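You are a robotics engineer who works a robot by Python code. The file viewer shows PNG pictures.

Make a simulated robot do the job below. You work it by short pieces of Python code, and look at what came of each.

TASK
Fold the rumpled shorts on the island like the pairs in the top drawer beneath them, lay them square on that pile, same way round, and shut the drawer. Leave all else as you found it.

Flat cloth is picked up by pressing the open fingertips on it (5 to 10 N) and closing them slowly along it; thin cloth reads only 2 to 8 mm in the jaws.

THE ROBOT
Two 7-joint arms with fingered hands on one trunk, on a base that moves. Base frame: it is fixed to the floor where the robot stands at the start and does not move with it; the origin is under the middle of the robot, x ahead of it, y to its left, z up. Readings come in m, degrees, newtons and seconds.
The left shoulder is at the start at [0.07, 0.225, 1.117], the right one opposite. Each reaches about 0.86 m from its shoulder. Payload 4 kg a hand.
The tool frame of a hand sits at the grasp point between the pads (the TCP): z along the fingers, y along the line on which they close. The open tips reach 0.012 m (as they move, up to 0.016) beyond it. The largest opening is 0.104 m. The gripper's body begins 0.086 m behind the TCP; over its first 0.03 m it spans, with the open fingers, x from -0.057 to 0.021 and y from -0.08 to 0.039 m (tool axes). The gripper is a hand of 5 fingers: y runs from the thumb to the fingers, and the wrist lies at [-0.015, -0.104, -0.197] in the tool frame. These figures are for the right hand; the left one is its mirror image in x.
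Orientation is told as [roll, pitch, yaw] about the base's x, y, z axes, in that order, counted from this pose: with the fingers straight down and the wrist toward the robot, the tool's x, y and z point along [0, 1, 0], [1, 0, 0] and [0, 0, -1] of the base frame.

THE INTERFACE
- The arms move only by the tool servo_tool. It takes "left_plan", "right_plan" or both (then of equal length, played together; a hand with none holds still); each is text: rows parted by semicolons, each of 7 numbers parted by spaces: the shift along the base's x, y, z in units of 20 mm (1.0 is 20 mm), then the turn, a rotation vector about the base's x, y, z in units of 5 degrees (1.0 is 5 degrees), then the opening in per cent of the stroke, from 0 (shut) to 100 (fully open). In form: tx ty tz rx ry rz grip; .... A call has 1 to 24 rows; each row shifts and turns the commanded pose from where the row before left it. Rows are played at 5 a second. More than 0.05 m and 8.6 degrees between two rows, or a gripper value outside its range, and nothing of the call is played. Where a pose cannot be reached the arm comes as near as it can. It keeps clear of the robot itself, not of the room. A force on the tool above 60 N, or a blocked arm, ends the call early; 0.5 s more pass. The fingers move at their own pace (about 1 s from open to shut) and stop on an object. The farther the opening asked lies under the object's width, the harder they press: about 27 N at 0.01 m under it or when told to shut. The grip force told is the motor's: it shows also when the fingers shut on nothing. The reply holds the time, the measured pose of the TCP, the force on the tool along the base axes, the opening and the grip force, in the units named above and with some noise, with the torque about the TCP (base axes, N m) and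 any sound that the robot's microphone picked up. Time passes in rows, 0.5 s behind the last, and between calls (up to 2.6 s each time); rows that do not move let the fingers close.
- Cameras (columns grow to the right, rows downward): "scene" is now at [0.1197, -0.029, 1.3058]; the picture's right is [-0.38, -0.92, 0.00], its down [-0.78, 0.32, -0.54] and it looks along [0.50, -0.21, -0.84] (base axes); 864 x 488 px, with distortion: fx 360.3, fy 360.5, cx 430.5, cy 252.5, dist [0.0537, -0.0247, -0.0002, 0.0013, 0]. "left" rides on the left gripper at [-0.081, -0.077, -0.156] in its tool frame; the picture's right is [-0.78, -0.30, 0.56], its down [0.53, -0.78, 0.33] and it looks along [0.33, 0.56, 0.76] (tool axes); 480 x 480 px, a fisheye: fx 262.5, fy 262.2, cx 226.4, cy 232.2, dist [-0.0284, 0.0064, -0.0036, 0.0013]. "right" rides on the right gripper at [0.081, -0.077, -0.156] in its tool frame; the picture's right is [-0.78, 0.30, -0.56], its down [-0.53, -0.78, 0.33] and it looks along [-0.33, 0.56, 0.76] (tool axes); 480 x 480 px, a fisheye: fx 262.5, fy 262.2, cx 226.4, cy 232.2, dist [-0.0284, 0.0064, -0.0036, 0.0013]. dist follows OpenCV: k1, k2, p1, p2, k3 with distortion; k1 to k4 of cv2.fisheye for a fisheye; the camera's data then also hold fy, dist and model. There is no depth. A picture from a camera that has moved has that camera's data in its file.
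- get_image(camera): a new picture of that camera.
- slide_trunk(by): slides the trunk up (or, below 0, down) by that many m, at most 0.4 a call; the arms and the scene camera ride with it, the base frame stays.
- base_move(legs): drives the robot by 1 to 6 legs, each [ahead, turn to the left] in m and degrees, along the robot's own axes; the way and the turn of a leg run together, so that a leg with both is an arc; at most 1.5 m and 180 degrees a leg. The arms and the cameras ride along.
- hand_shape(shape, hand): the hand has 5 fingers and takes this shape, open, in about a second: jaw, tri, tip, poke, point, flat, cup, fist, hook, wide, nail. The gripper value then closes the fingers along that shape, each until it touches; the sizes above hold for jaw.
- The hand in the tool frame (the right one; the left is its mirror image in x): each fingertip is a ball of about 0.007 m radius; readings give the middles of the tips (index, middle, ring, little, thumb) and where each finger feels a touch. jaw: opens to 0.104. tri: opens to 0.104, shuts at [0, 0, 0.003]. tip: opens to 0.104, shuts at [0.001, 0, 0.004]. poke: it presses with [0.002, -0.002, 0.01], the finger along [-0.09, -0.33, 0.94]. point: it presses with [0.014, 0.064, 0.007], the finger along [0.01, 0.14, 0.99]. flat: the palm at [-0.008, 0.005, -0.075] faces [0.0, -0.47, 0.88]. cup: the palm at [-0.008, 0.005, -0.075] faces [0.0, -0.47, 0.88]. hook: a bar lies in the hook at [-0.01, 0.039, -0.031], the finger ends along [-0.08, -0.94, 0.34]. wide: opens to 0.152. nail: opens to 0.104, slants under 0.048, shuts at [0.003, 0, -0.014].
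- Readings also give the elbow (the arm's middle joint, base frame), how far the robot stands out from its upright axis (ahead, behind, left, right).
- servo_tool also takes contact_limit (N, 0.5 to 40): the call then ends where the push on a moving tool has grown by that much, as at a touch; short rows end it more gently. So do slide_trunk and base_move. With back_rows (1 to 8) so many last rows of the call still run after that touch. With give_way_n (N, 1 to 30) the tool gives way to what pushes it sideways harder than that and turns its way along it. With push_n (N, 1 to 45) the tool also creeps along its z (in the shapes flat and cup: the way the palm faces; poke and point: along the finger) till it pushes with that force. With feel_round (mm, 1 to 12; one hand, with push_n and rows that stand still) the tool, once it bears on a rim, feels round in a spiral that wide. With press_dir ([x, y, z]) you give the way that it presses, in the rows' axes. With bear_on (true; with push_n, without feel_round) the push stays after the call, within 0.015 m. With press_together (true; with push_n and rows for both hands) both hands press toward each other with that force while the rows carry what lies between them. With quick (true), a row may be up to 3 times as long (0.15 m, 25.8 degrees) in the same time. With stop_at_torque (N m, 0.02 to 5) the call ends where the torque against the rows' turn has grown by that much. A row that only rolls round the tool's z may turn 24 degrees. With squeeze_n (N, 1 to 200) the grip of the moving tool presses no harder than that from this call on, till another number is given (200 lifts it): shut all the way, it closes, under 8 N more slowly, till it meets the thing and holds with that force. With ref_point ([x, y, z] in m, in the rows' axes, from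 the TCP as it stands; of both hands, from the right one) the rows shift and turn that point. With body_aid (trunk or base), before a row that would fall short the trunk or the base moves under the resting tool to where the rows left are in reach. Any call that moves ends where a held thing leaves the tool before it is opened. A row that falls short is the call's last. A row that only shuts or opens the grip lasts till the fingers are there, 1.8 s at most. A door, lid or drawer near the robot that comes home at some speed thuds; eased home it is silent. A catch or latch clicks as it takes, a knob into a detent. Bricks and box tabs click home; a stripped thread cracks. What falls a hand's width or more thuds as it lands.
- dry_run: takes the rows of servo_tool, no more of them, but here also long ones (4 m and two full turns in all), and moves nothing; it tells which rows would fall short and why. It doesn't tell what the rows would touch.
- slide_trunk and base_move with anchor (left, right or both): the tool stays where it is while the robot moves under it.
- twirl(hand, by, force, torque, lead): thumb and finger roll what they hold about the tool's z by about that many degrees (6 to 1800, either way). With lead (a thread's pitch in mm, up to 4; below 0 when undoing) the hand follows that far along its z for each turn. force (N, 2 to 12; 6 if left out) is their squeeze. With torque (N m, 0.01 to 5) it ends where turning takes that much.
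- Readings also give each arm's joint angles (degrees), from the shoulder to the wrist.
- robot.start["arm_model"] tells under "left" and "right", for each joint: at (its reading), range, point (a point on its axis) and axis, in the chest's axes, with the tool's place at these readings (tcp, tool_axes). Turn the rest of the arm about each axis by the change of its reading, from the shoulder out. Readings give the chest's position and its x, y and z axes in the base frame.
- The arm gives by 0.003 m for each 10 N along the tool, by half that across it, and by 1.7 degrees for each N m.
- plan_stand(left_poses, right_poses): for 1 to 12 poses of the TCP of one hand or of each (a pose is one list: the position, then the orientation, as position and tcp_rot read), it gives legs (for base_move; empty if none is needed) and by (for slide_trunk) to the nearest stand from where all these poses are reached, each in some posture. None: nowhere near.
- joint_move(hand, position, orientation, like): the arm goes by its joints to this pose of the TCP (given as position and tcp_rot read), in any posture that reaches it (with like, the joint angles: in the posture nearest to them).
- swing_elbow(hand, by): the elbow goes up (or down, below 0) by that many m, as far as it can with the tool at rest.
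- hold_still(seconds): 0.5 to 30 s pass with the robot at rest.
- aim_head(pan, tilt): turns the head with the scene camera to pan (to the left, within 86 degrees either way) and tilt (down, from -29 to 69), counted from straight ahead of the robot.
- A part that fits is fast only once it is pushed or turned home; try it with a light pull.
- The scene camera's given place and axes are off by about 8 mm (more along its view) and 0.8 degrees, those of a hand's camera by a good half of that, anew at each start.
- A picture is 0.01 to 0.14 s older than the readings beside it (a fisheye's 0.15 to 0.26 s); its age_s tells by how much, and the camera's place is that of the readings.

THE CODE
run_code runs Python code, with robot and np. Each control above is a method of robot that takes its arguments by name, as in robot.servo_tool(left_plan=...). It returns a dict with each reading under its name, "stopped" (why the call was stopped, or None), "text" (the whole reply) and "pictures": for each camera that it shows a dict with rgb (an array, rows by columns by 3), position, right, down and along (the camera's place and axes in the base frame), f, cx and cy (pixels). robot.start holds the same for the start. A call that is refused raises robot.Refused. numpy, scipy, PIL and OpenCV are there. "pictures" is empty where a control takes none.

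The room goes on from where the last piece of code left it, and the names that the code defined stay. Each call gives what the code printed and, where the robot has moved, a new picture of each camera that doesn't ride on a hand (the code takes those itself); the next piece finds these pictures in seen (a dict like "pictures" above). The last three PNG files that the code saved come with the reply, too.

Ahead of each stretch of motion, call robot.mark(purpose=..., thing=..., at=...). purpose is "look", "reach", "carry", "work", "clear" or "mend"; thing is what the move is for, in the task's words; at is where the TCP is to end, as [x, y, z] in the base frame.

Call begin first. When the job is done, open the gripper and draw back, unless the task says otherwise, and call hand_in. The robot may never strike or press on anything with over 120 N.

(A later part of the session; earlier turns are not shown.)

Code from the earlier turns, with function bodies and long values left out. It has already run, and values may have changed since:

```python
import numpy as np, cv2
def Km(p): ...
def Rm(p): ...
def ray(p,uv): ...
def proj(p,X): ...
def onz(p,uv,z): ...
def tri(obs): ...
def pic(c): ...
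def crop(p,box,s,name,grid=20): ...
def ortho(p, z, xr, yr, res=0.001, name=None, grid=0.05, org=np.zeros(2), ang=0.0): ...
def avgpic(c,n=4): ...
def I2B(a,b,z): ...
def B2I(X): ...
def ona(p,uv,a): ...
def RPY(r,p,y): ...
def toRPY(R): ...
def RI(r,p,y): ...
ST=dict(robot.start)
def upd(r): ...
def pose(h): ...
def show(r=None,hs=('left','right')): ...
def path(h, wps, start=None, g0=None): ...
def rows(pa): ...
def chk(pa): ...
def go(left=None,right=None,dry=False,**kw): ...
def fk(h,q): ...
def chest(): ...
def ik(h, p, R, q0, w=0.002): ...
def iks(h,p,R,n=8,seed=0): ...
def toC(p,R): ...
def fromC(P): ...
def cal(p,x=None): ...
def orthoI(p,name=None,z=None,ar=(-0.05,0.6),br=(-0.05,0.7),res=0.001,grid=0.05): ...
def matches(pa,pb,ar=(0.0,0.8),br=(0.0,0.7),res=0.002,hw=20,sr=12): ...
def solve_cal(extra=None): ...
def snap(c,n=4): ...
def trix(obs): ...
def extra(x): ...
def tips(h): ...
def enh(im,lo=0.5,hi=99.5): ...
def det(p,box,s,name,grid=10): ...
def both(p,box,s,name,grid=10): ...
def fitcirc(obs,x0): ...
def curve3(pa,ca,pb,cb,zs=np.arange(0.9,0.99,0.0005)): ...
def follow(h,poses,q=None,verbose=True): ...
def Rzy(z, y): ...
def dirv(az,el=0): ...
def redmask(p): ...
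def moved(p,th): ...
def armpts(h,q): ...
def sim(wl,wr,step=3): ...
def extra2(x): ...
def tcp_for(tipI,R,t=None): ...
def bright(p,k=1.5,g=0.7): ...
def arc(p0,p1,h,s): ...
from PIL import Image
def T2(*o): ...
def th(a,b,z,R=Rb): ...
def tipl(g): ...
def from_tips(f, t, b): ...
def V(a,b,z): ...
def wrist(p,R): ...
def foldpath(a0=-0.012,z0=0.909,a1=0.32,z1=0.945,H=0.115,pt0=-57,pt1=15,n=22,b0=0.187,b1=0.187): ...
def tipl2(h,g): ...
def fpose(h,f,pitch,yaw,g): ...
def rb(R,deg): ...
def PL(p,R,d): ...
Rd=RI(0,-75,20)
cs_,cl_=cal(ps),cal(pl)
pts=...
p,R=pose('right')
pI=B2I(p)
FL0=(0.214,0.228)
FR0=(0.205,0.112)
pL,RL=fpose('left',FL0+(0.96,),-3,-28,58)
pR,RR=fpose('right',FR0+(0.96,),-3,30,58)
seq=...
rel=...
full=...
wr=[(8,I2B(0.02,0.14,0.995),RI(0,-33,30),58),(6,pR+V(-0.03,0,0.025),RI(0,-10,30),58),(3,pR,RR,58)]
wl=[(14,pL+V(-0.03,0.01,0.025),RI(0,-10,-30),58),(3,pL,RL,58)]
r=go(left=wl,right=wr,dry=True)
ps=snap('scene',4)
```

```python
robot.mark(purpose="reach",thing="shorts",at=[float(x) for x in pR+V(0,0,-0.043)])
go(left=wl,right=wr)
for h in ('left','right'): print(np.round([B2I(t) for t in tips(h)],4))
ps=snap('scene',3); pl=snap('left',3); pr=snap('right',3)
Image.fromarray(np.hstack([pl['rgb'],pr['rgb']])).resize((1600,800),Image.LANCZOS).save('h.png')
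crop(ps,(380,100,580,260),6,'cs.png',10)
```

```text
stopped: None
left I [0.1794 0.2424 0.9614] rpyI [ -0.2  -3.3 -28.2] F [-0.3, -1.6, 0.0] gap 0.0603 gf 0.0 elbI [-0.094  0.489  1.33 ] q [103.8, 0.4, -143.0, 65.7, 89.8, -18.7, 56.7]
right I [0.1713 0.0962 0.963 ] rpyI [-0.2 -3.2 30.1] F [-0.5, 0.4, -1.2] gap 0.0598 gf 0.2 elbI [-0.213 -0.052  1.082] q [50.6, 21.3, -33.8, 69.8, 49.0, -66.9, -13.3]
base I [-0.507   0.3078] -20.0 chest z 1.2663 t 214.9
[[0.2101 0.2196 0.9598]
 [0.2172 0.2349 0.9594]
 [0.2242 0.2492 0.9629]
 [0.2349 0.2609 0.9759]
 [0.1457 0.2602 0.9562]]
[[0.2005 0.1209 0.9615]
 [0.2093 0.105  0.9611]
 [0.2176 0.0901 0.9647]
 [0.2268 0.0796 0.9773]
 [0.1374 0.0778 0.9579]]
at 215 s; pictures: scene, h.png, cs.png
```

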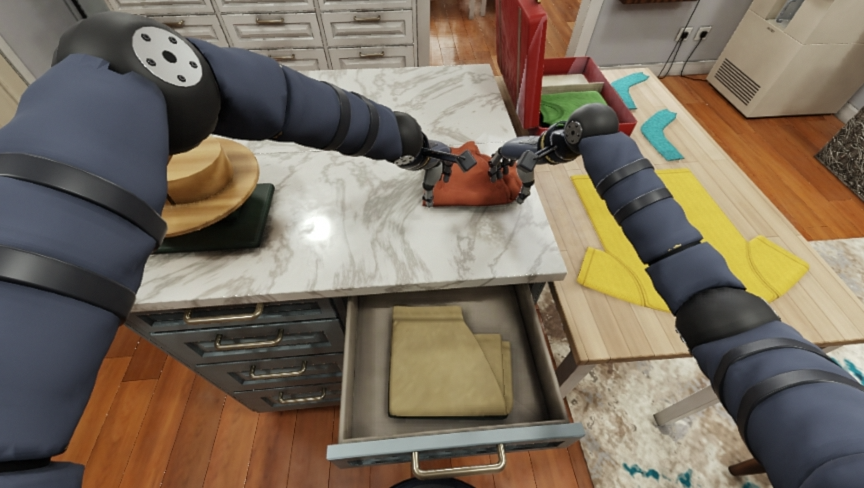

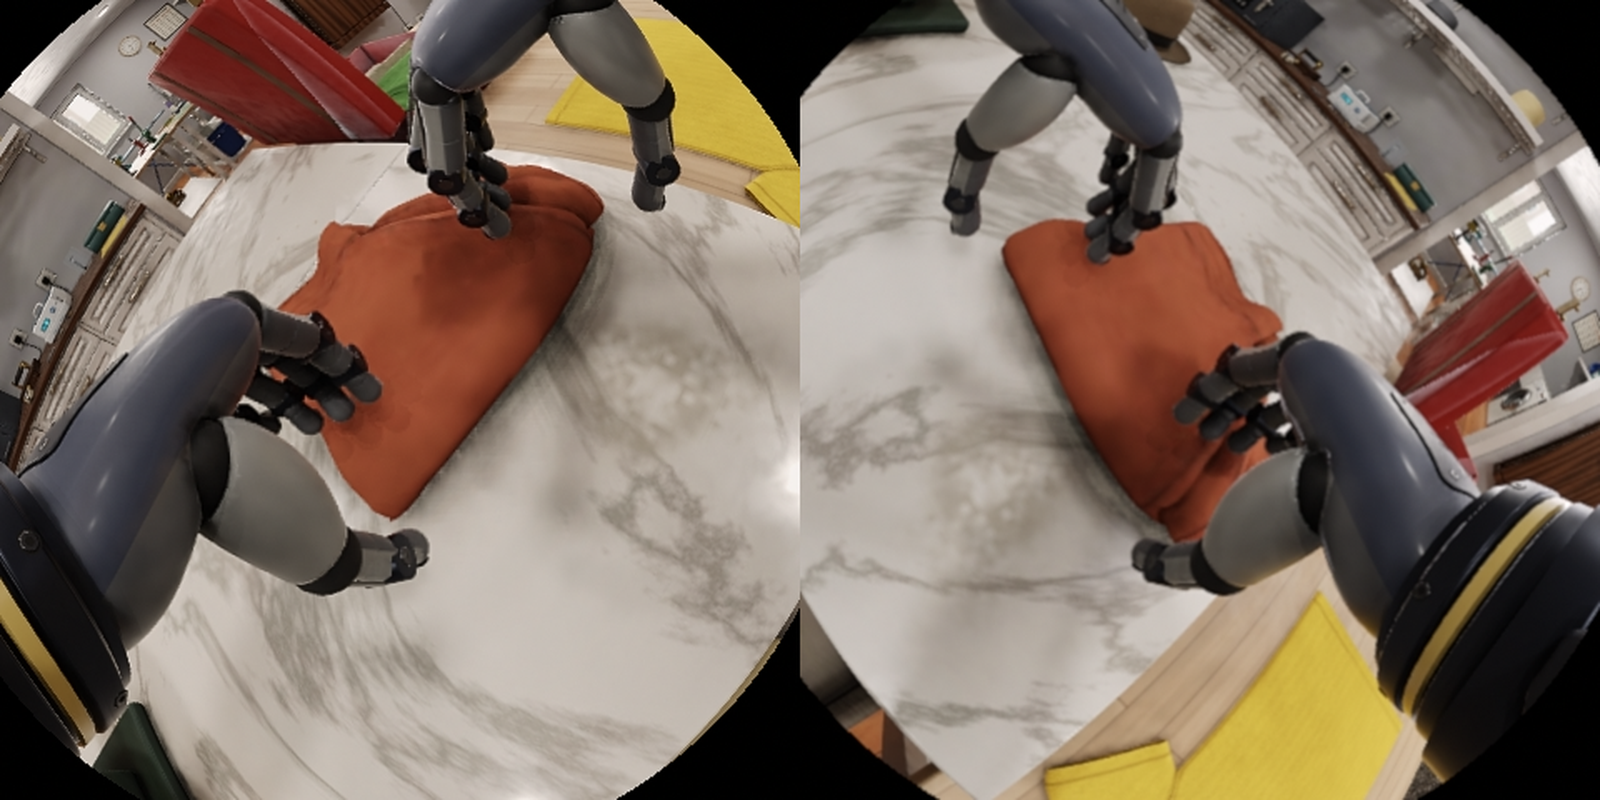

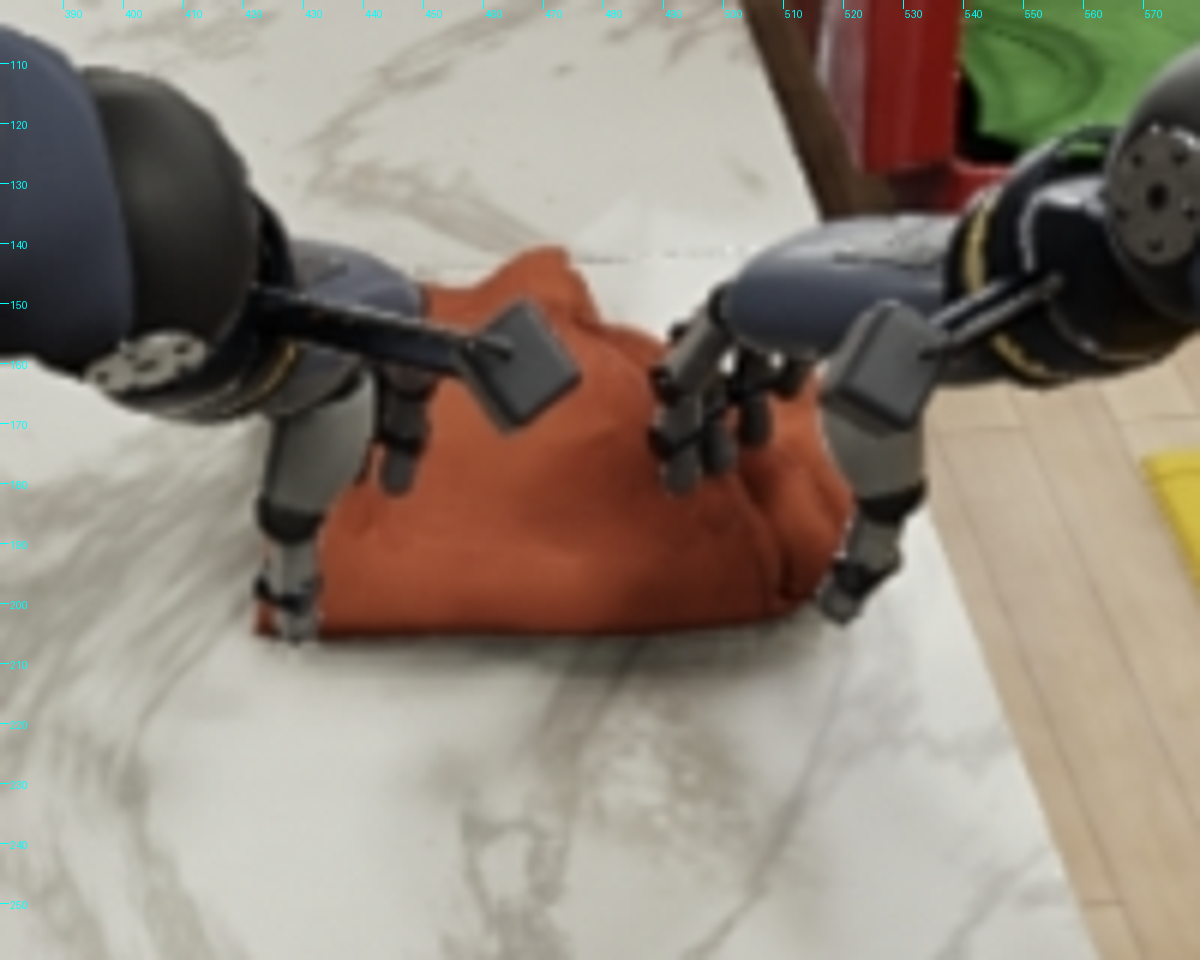

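```python
def ft_pose(h,af,bf,zf,at,zt,yaw):
    sh=(af-at)/np.cos(np.radians(yaw)); dz=zf-zt
    sep=np.hypot(sh,dz); g=(sep-0.015)/0.104*100
    pitch=-np.degrees(np.arctan2(dz,sh))-np.degrees(0.001/sep)
    p,R=fpose(h,(af,bf,zf),pitch,yaw,g)
    return p,R,g,pitch
DB=0.088
tab=np.array([[0.045,-0.021,0.914,30],[0.040,-0.022,0.906,30.5],[0.035,-0.022,0.898,31],[0.030,-0.022,0.891,31.5],[0.025,-0.022,0.886,32],[0.018,-0.021,0.885,33],[0.011,-0.0205,0.885,34],[0.005,-0.020,0.886,34.5],[-0.001,-0.020,0.887,35]])
def edge_rows(h,zf,off,bf):
    sg=-1 if h=='left' else 1
    out=[]
    for af,at,zt,yaw in tab:
        p,R,g,pt=ft_pose(h,af+off,bf,zf,at+min(off,0),zt+(zf-0.917),sg*yaw); out.append((1,p,R,g))
    return out
EL=edge_rows('left',0.917,0.002,FL0[1]+DB); ER=edge_rows('right',0.917,-0.004,FR0[1]+DB)
for a,b in zip(EL,ER): print(np.round(B2I(a[1]),4),round(a[3],1),np.round(B2I(b[1]),4),round(b[3],1))
ReL=RI(0,-53,-35); ReR=RI(0,-53,35)
def carry(h,p0,Re,rows):
    pI=B2I(p0); out=[]
    for n,da,z,rot in rows: out.append((n,I2B(pI[0]+da,pI[1],z),rb(Re,rot),0))
    return out
CR=[(1,-0.035,0.908,4),(1,-0.065,0.878,12),(1,-0.09,0.853,20),(1,-0.125,0.838,24),(1,-0.16,0.828,27)]
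dl=[(1,pL+V(0,0,-0.043),RL,58),(5,)+EL[0][1:]]+EL[1:]+carry('left',EL[-1][1],ReL,CR)
dr=[(1,pR+V(0,0,-0.043),RR,58),(5,)+ER[0][1:]]+ER[1:]+carry('right',ER[-1][1],ReR,CR)
r=go(left=dl,right=dr,dry=True)
sim(dl,dr,2)
```

```text
[0.012  0.3333 0.919 ] 61.1 [0.007  0.1833 0.919 ] 58.9
[0.0087 0.3327 0.915 ] 57.8 [0.0037 0.1838 0.915 ] 55.6
[0.0058 0.3318 0.911 ] 54.2 [0.0008 0.1847 0.911 ] 52.1
[0.0029 0.3309 0.9074] 51.4 [-0.0021  0.1857  0.9074] 49.3
[0.0001 0.3299 0.9048] 48.6 [-0.005   0.1867  0.9048] 46.6
[-0.0032  0.3281  0.9042] 41.8 [-0.0082  0.1885  0.9041] 39.9
[-0.0067  0.3263  0.904 ] 35.1 [-0.0118  0.1904  0.904 ] 33.3
[-0.0097  0.3244  0.9043] 28.9 [-0.0147  0.1922  0.9043] 27.3
[-0.0129  0.3227  0.9046] 23.5 [-0.018   0.1939  0.9045] 22.0
{'left': (19, np.float64(0.0552), np.float64(8.0)), 'right': (19, np.float64(0.0539), np.float64(8.0))}
every row is in reach
left fingertips at the last pose, as now bent (base frame): [[0.25, -0.07, 0.845], [0.262, -0.059, 0.84], [0.273, -0.046, 0.84], [0.284, -0.031, 0.847], [0.203, -0.025, 0.808]]
right fingertips at the last pose, as now bent (base frame): [[0.221, -0.156, 0.845], [0.226, -0.172, 0.84], [0.229, -0.189, 0.839], [0.231, -0.206, 0.847], [0.158, -0.171, 0.808]]
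0  l err 0.000 m 37 r err 0.000 m 52 arms 0.039 hat 0.219 tcp dist 0.146
2  l err 0.000 m 37 r err 0.000 m 54 arms 0.041 hat 0.19 tcp dist 0.149
4  l err 0.000 m 48 r err 0.000 m 48 arms 0.044 hat 0.186 tcp dist 0.151
6  l err 0.000 m 32 r err 0.000 m 35 arms 0.045 hat 0.204 tcp dist 0.15
8  l err 0.000 m 28 r err 0.000 m 30 arms 0.08 hat 0.235 tcp dist 0.147
10  l err 0.000 m 27 r err 0.000 m 31 arms 0.101 hat 0.239 tcp dist 0.143
12  l err 0.000 m 29 r err 0.000 m 33 arms 0.103 hat 0.244 tcp dist 0.136
14  l err 0.000 m 34 r err 0.000 m 40 arms 0.105 hat 0.25 tcp dist 0.129
16  l err 0.000 m 28 r err 0.000 m 30 arms 0.105 hat 0.286 tcp dist 0.129
18  l err 0.000 m 25 r err 0.000 m 27 arms 0.105 hat 0.32 tcp dist 0.129
19  l err 0.000 m 23 r err 0.000 m 25 arms 0.105 hat 0.342 tcp dist 0.129
at 215 s; pictures: scene
```

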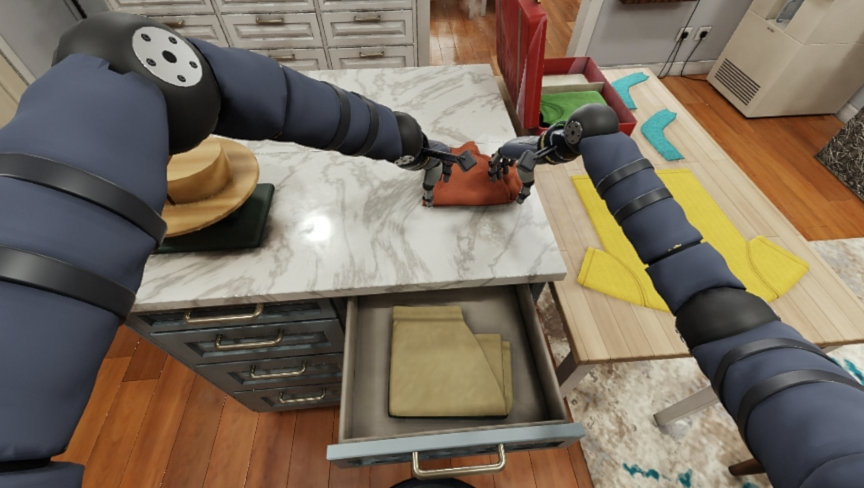

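```python
pL1,RL1=fpose('left',FL0+(0.921,),-2.5,-28,58); pR1,RR1=fpose('right',FR0+(0.921,),-2.5,30,58)
go(left=[(5,pL1,RL1,58)],right=[(5,pR1,RR1,58)])
for h in ('left','right'): print(np.round([B2I(t) for t in tips(h)],4))
ps=snap('scene',3); pl=snap('left',3); pr=snap('right',3)
Image.fromarray(np.hstack([pl['rgb'],pr['rgb']])).resize((1600,800),Image.LANCZOS).save('h.png')
orthoI(cal(pl),'ol.png',0.912,(0.1,0.42),(0.0,0.32),0.0004)
orthoI(cal(pr),'or.png',0.912,(0.1,0.42),(0.0,0.32),0.0004)
```

```text
stopped: None
left I [0.1814 0.244  0.9247] rpyI [  0.   -2.4 -27.8] F [-0.5, 0.0, 0.8] gap 0.0603 gf 0.1 elbI [-0.088  0.505  1.287] q [95.2, 2.8, -134.7, 61.1, 81.3, -23.3, 55.1]
right I [0.1715 0.0952 0.9241] rpyI [ 0.  -2.3 30. ] F [0.4, -0.5, 0.5] gap 0.0598 gf 0.1 elbI [-0.216 -0.041  1.077] q [48.7, 20.1, -34.4, 65.2, 48.8, -62.6, -16.2]
base I [-0.507   0.3078] -20.0 chest z 1.2708 t 216.4
[[0.2123 0.2215 0.9225]
 [0.2193 0.2368 0.9221]
 [0.2262 0.2511 0.9257]
 [0.237  0.2627 0.9387]
 [0.1476 0.2616 0.9201]]
[[0.2007 0.1198 0.922 ]
 [0.2094 0.104  0.9216]
 [0.2178 0.089  0.9251]
 [0.2272 0.0785 0.9376]
 [0.1375 0.0769 0.9196]]
at 217 s; pictures: scene, h.png, ol.png, or.png
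```

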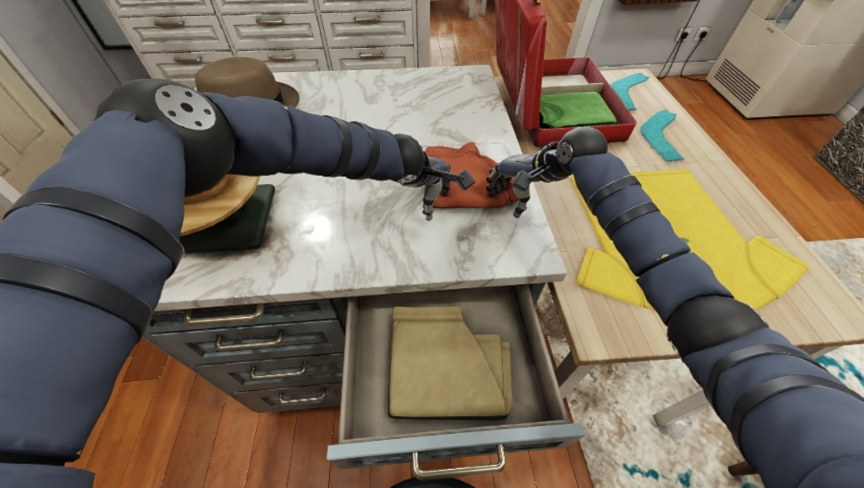

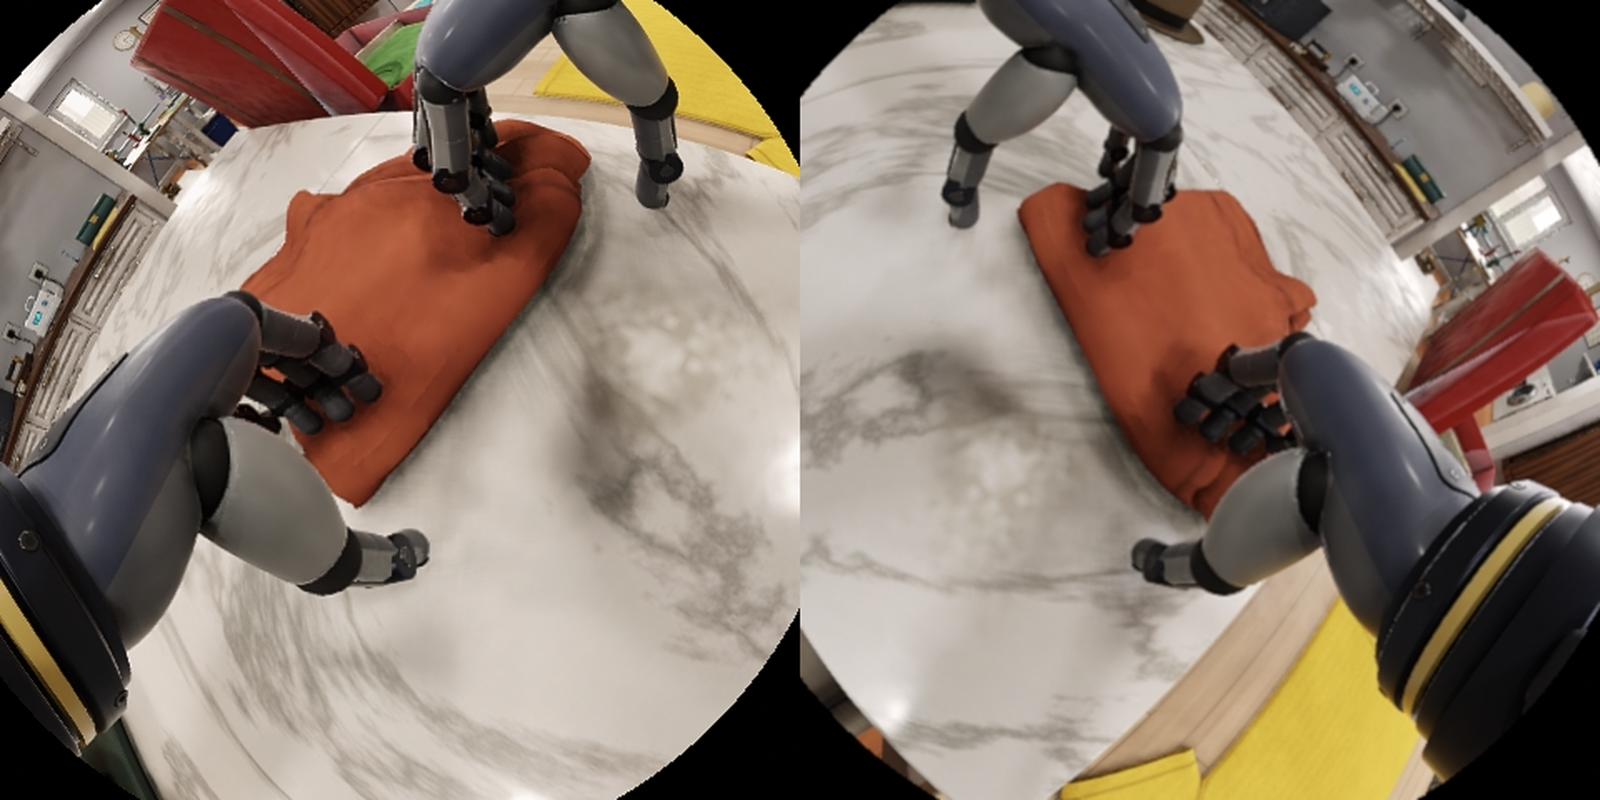

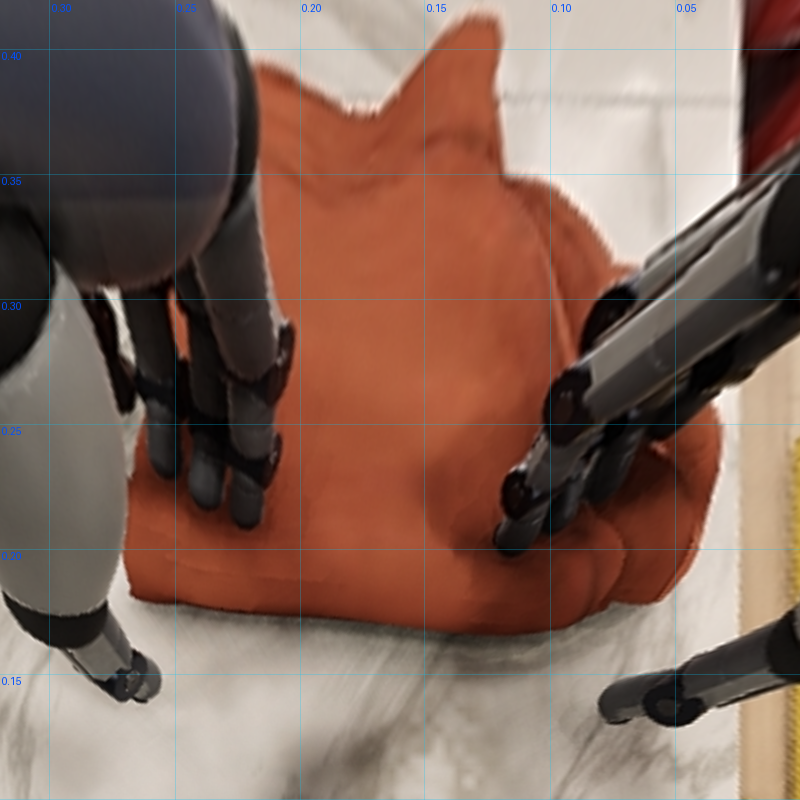

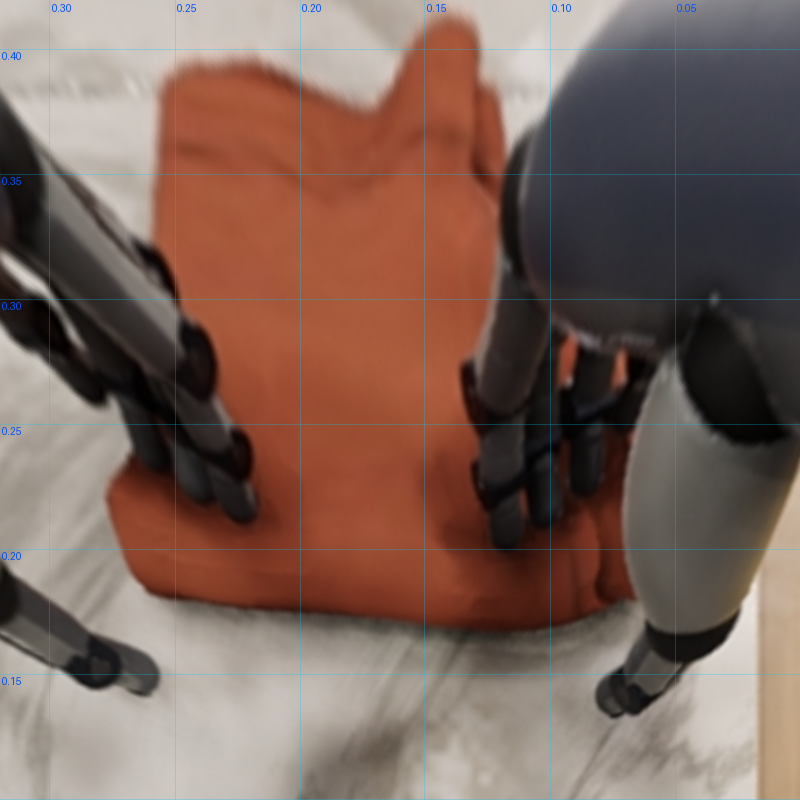

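```python
pl0,Rl0=pose('left'); pr0,Rr0=pose('right')
robot.mark(purpose="carry",thing="shorts",at=[float(x) for x in I2B(-0.175,0.196,0.828)])
go(left=[(4,pl0,Rl0,58)],right=[(4,pr0,Rr0,58)],push_n=4)
TL=np.array([B2I(t) for t in tips('left')]); TR=np.array([B2I(t) for t in tips('right')])
print(np.round(TL,4),np.round(TR,4))
ok=(0.911<TL[:2,2].min()<0.922) and (0.911<TR[:2,2].min()<0.922) and ST['left_force'][2]>1.5 and ST['right_force'][2]>1.5
print(ok)
if ok:
    pl0,Rl0=pose('left'); pr0,Rr0=pose('right')
    dL=np.array([0.047,0.317])-TL[:2,:2].mean(0); dR=np.array([0.039,0.200])-TR[:2,:2].mean(0)
    wl=[];wr=[]
    n=16
    for i in range(1,n+1):
        s=i/n; u=s*s*(3-2*s)*0.7+0.3*s; v=min(1,s/0.8); v=v*v*(3-2*v)
        wl.append((1,pl0+V(dL[0]*u,dL[1]*v,0),Rl0,58)); wr.append((1,pr0+V(dR[0]*u,dR[1]*v,0),Rr0,58))
    r=go(left=wl,right=wr,dry=True)
    if 'every row is in reach' in r['text']:
        go(left=wl,right=wr,push_n=4)
        for h in ('left','right'): print(np.round([B2I(t) for t in tips(h)],4))
ps=snap('scene',3); pl=snap('left',3); pr=snap('right',3)
Image.fromarray(np.hstack([pl['rgb'],pr['rgb']])).resize((1600,800),Image.LANCZOS).save('h.png')
orthoI(cal(pl),'ol.png',0.912,(-0.08,0.26),(0.08,0.42),0.0004)
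orthoI(cal(ps),'o.png',0.915,(-0.08,0.26),(0.08,0.42),0.0004)
```

```text
stopped: None
left I [0.1816 0.2423 0.921 ] rpyI [ -0.   -2.4 -27.9] F [-0.4, 0.7, 0.9] gap 0.0608 gf 0.0 elbI [-0.087  0.499  1.281] q [94.6, 2.6, -134.8, 60.4, 80.9, -23.0, 55.4]
right I [0.1715 0.0962 0.9194] rpyI [-0.1 -2.5 30. ] F [0.1, 0.2, 2.3] gap 0.0596 gf 0.1 elbI [-0.217 -0.043  1.073] q [48.3, 19.9, -34.4, 64.7, 48.8, -61.8, -16.6]
base I [-0.507   0.3078] -20.0 chest z 1.2704 t 217.8
[[0.2124 0.2197 0.9188]
 [0.2194 0.235  0.9184]
 [0.2264 0.2493 0.922 ]
 [0.2372 0.2609 0.935 ]
 [0.1478 0.2599 0.9164]] [[0.2007 0.1208 0.9174]
 [0.2094 0.1049 0.917 ]
 [0.2177 0.09   0.9206]
 [0.2271 0.0795 0.9331]
 [0.1374 0.0778 0.9148]]
False
at 218 s; pictures: scene, h.png, ol.png, o.png
```

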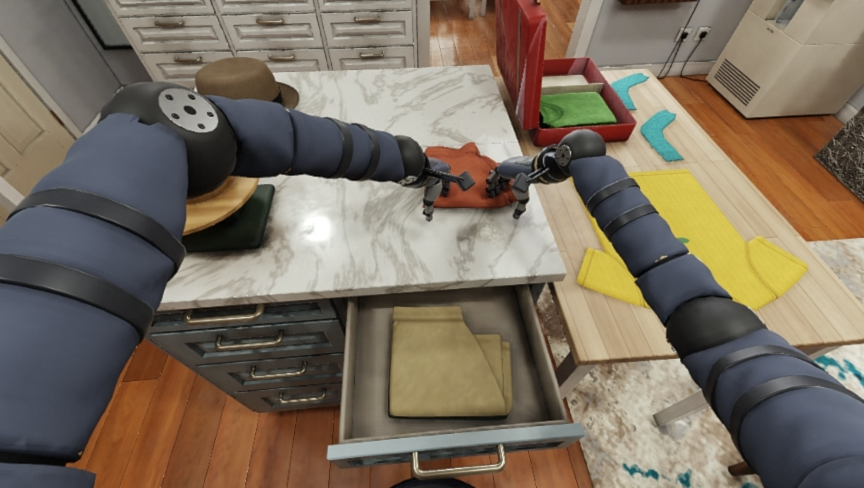

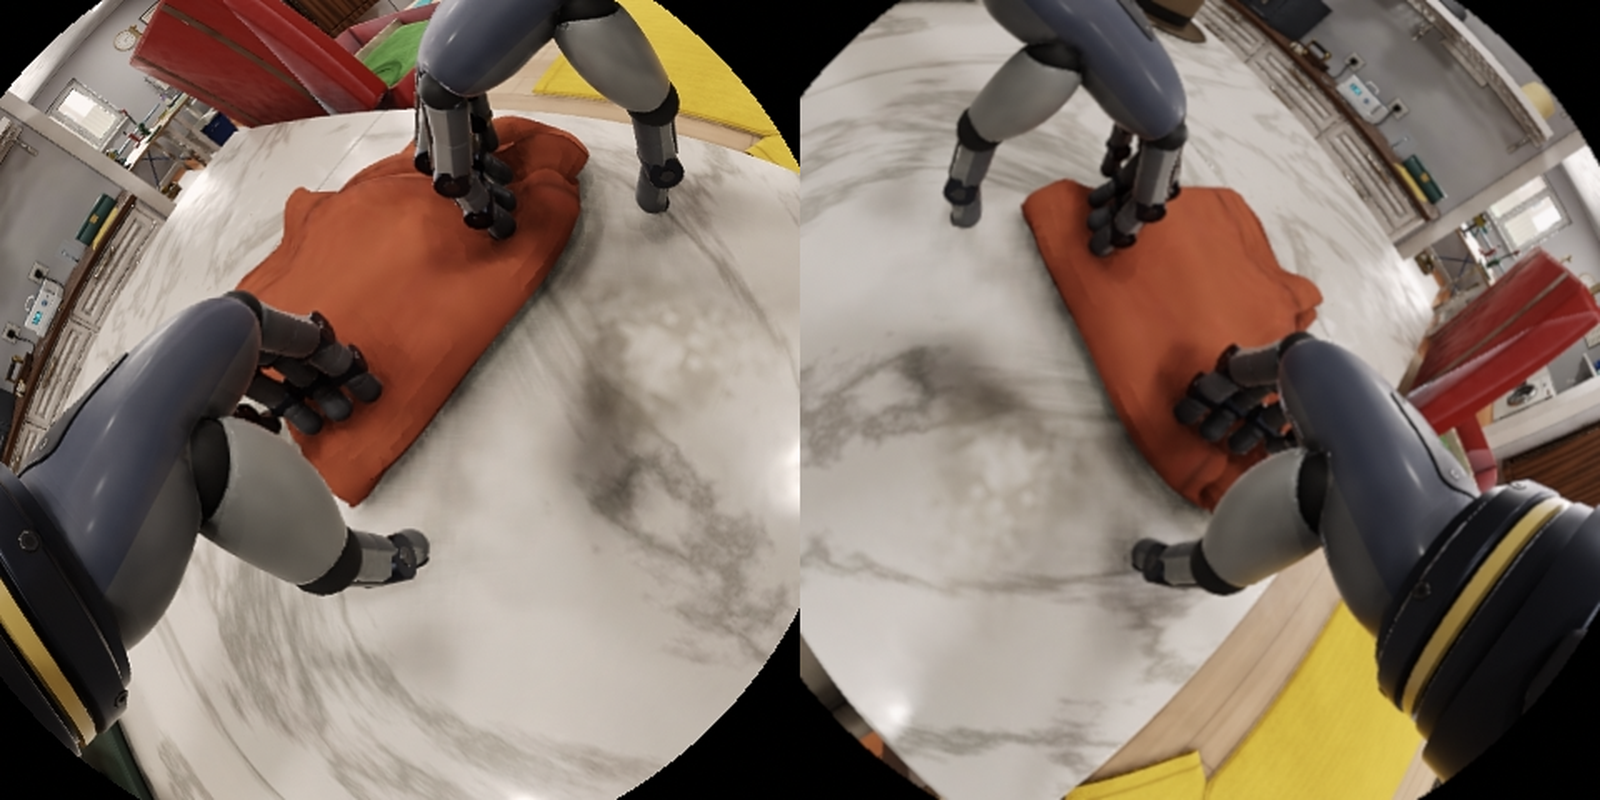

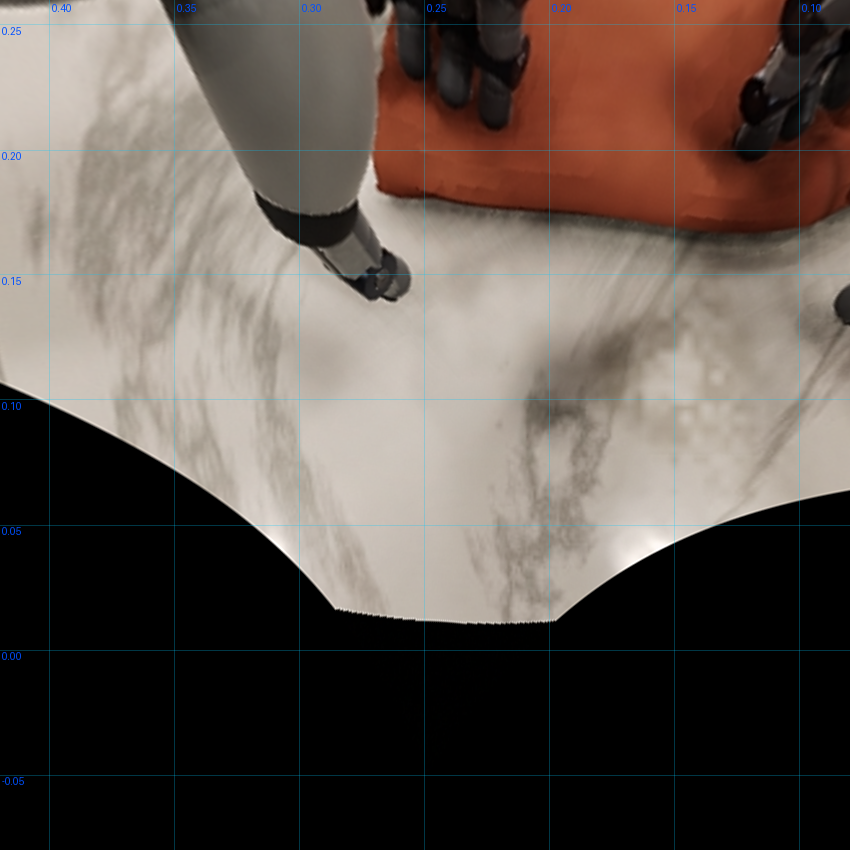

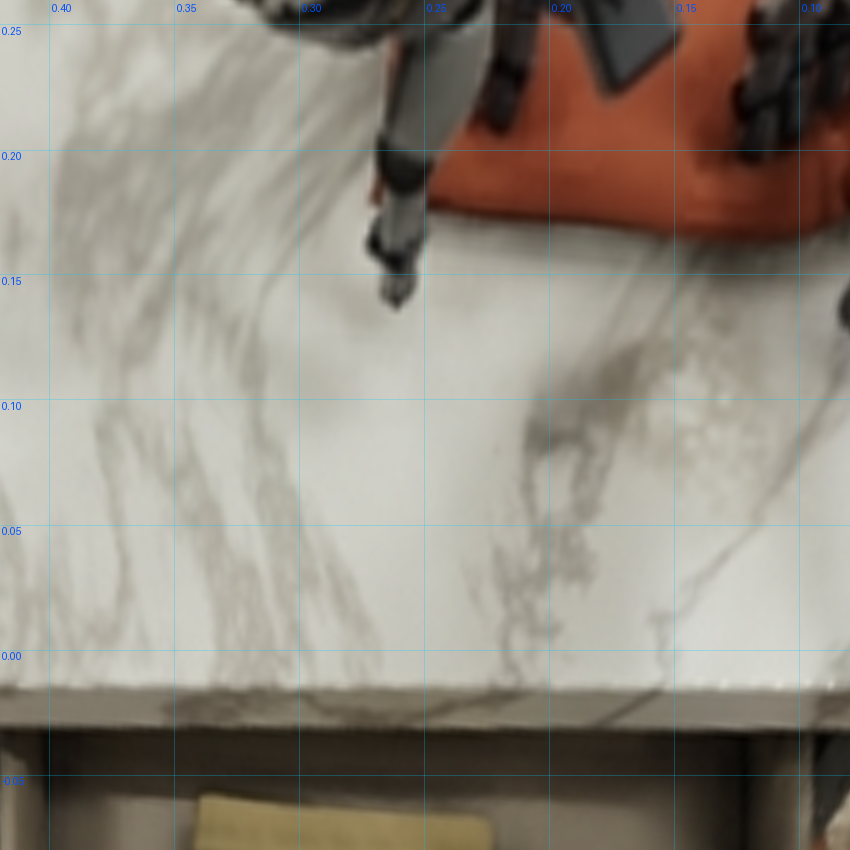

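```python
pl0,Rl0=pose('left'); pr0,Rr0=pose('right')
dL=np.array([0.047,0.317])-TL[:2,:2].mean(0); dR=np.array([0.039,0.200])-TR[:2,:2].mean(0)
wl=[(5,pl0,Rl0,58)];wr=[(5,pr0,Rr0,58)]
n=16
for i in range(1,n+1):
    s=i/n; u=s*s*(3-2*s)*0.7+0.3*s; v=min(1,s/0.8); v=v*v*(3-2*v)
    wl.append((1,pl0+V(dL[0]*u,dL[1]*v,0),Rl0,58)); wr.append((1,pr0+V(dR[0]*u,dR[1]*v,0),Rr0,58))
r=go(left=wl,right=wr,dry=True)
if 'every row is in reach' in r['text']:
    go(left=wl,right=wr,push_n=4)
    for h in ('left','right'): print(np.round([B2I(t) for t in tips(h)],4))
ps=snap('scene',3); pl=snap('left',3); pr=snap('right',3)
Image.fromarray(np.hstack([pl['rgb'],pr['rgb']])).resize((1600,800),Image.LANCZOS).save('h.png')
orthoI(cal(pl),'ol.png',0.912,(-0.08,0.26),(0.08,0.42),0.0004)
orthoI(cal(ps),'o.png',0.915,(-0.08,0.26),(0.08,0.42),0.0004)
```

```text
{'left': (21, np.float64(0.0175), np.float64(0.0)), 'right': (21, np.float64(0.0171), np.float64(0.0))}
every row is in reach
left fingertips at the last pose, as now bent (base frame): [[0.432, -0.112, 0.918], [0.444, -0.1, 0.918], [0.455, -0.088, 0.922], [0.467, -0.078, 0.934], [0.381, -0.057, 0.916]]
right fingertips at the last pose, as now bent (base frame): [[0.399, -0.211, 0.916], [0.403, -0.227, 0.916], [0.407, -0.244, 0.919], [0.413, -0.257, 0.932], [0.328, -0.236, 0.913]]
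stopped: None
left I [0.0141 0.3328 0.9167] rpyI [  0.1  -2.9 -27.7] F [2.5, -0.1, 5.6] gap 0.0596 gf 0.0 elbI [-0.113  0.653  1.286] q [95.5, 29.7, -127.7, 111.1, 30.3, -45.4, 93.0]
right I [0.008  0.1829 0.9179] rpyI [-0.1 -3.  30. ] F [2.3, 0.3, 5.2] gap 0.0602 gf 0.2 elbI [-0.314 -0.065  1.006] q [27.0, 26.1, -37.7, 108.7, 32.1, -72.4, 10.3]
base I [-0.507   0.3078] -20.0 chest z 1.2704 t 222.5
[[ 0.0451  0.3103  0.9148]
 [ 0.0512  0.3254  0.9146]
 [ 0.06    0.3392  0.9184]
 [ 0.0696  0.3517  0.9311]
 [-0.0197  0.3503  0.9118]]
[[ 0.0373  0.2075  0.9163]
 [ 0.0463  0.1918  0.916 ]
 [ 0.0543  0.1767  0.9194]
 [ 0.0636  0.1662  0.932 ]
 [-0.0259  0.1646  0.913 ]]
at 222 s; pictures: scene, h.png, ol.png, o.png
```

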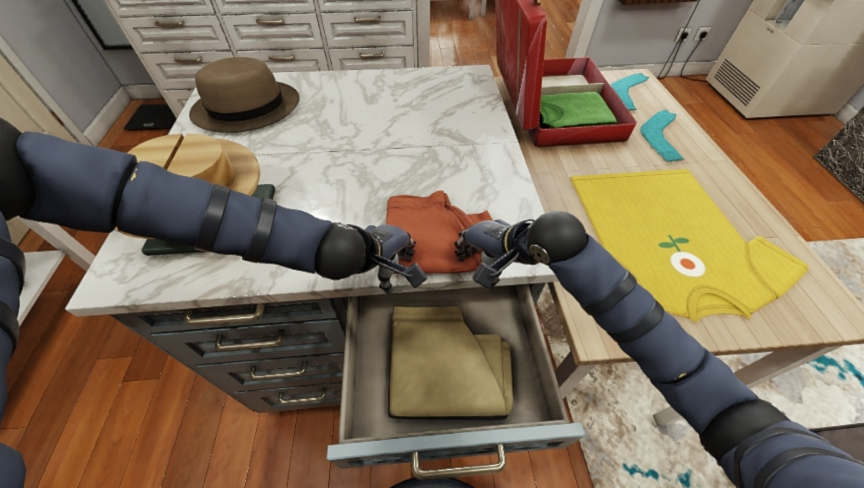

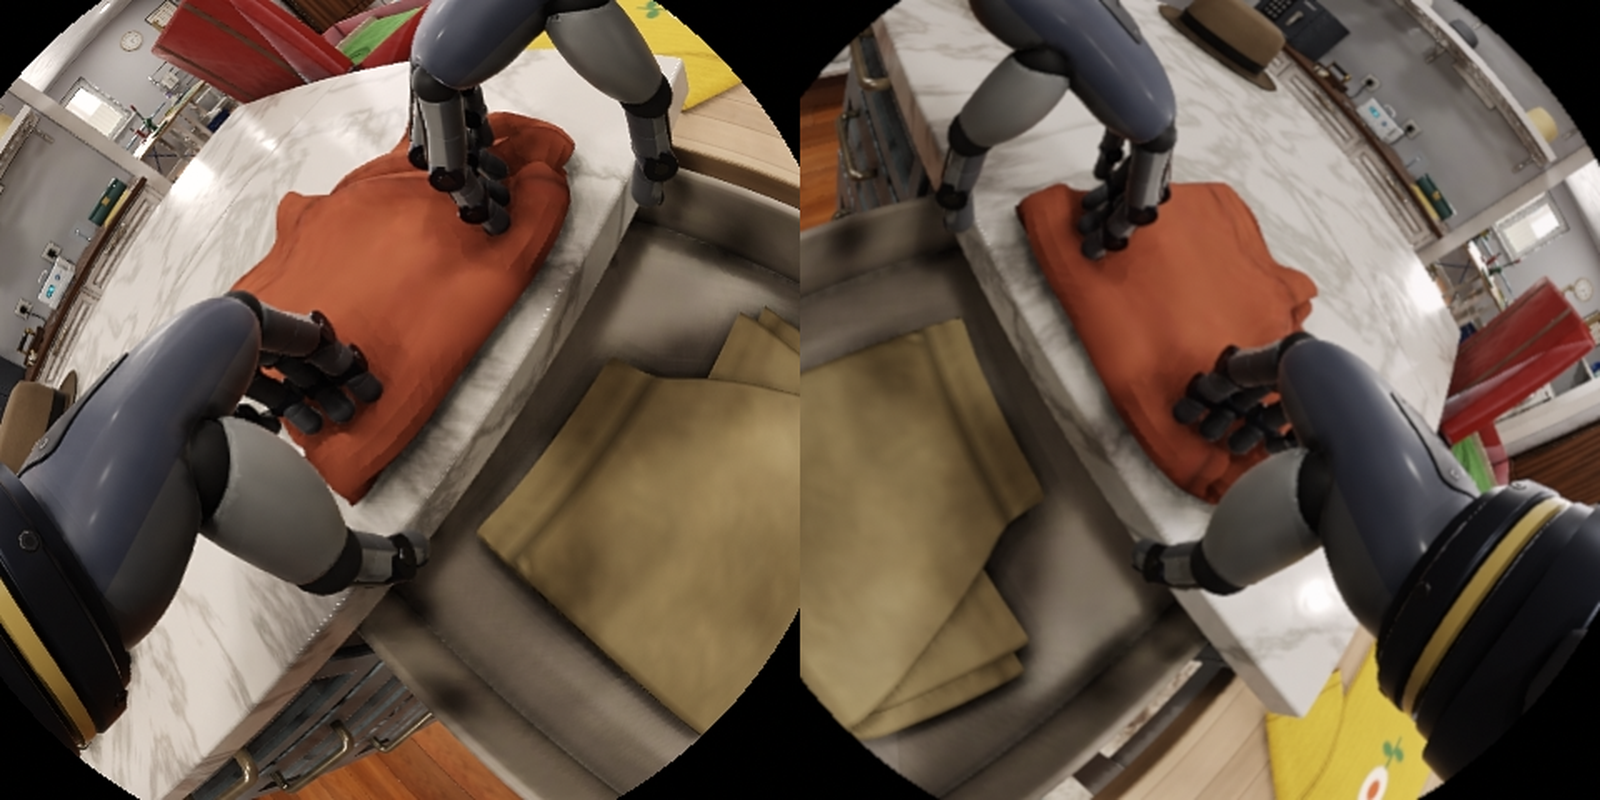

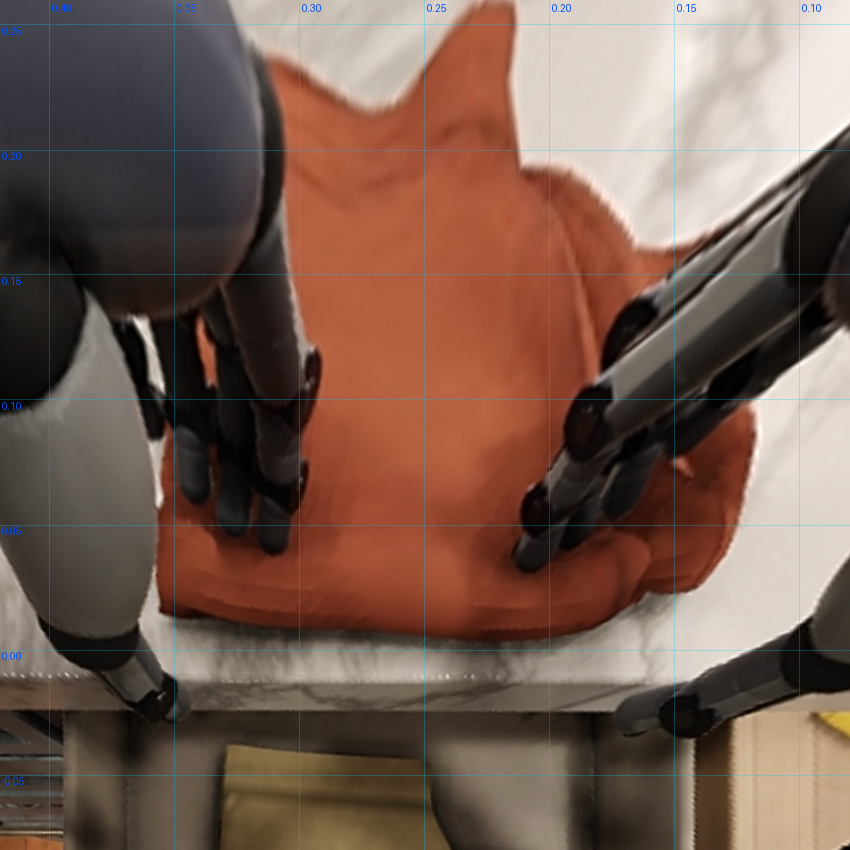

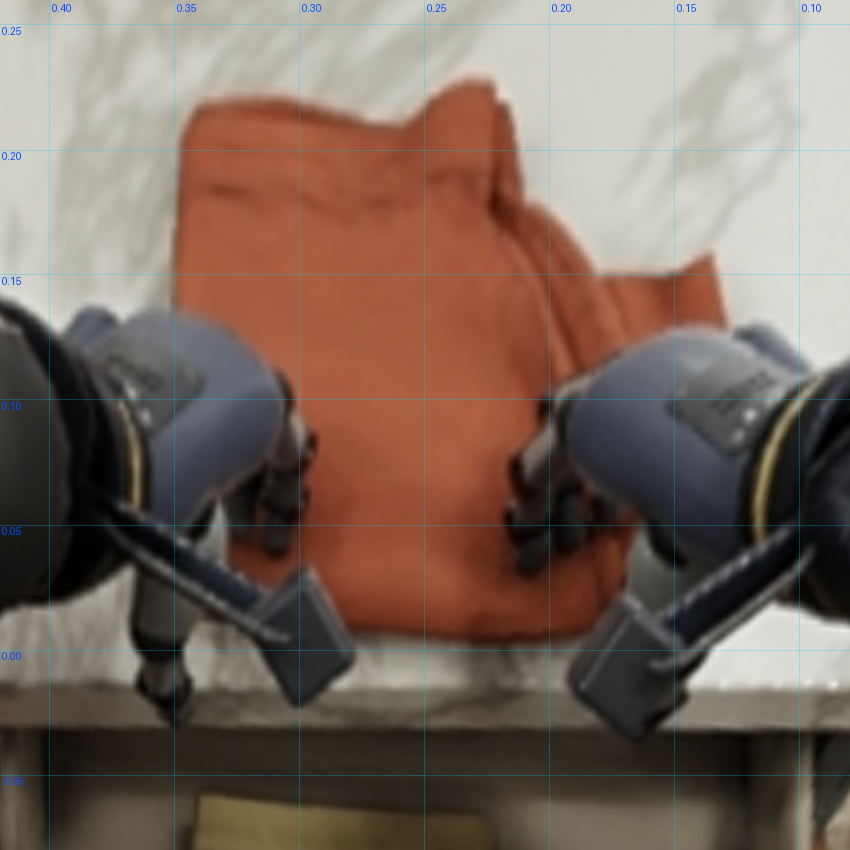

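```python
EL=edge_rows('left',0.9137,0.003,0.318)[1:]; ER=edge_rows('right',0.9152,-0.003,0.1997)[1:]
EL=[(2,)+EL[0][1:]]+EL[1:]; ER=[(2,)+ER[0][1:]]+ER[1:]
r=go(left=EL,right=ER,dry=True)
if 'every row is in reach' in r['text']:
    go(left=EL,right=ER)
    for h in ('left','right'): print(np.round([B2I(t) for t in tips(h)],4))
ps=snap('scene',3); pl=snap('left',3); pr=snap('right',3)
Image.fromarray(np.hstack([pl['rgb'],pr['rgb']])).resize((1600,800),Image.LANCZOS).save('h.png')
orthoI(cal(ps),'o.png',0.915,(-0.1,0.24),(0.08,0.42),0.0004)
```

```text
{'left': (9, np.float64(0.005), np.float64(6.9)), 'right': (9, np.float64(0.0051), np.float64(7.3))}
every row is in reach
left fingertips at the last pose, as now bent (base frame): [[0.394, -0.108, 0.925], [0.407, -0.097, 0.924], [0.418, -0.085, 0.928], [0.426, -0.069, 0.938], [0.367, -0.066, 0.869]]
right fingertips at the last pose, as now bent (base frame): [[0.365, -0.195, 0.927], [0.371, -0.211, 0.928], [0.374, -0.228, 0.929], [0.371, -0.244, 0.939], [0.324, -0.216, 0.867]]
stopped: None
left I [-0.0129  0.325   0.9003] rpyI [  0.6 -49.  -35.6] F [0.9, 0.6, 2.9] gap 0.0282 gf 0.1 elbI [-0.178  0.716  1.132] q [60.7, 41.8, -119.9, 110.2, -60.0, -61.5, 125.5]
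right I [-0.0185  0.1938  0.9009] rpyI [ -0.1 -53.2  35. ] F [1.0, -0.8, 3.6] gap 0.0249 gf 2.1 elbI [-0.443 -0.11   0.998] q [1.8, 36.8, -38.6, 104.1, 29.2, 8.6, 0.3]
base I [-0.5071  0.3079] -20.0 chest z 1.2693 t 224.8
[[-0.0012  0.3097  0.9156]
 [ 0.0076  0.3234  0.9146]
 [ 0.0141  0.3391  0.9156]
 [ 0.0159  0.3567  0.9243]
 [-0.0214  0.3315  0.883 ]]
[[-0.0079  0.2073  0.9143]
 [ 0.0017  0.1943  0.9147]
 [ 0.0066  0.1769  0.9166]
 [ 0.0081  0.1612  0.925 ]
 [-0.0267  0.1898  0.8834]]
at 225 s; pictures: scene, h.png, o.png
```

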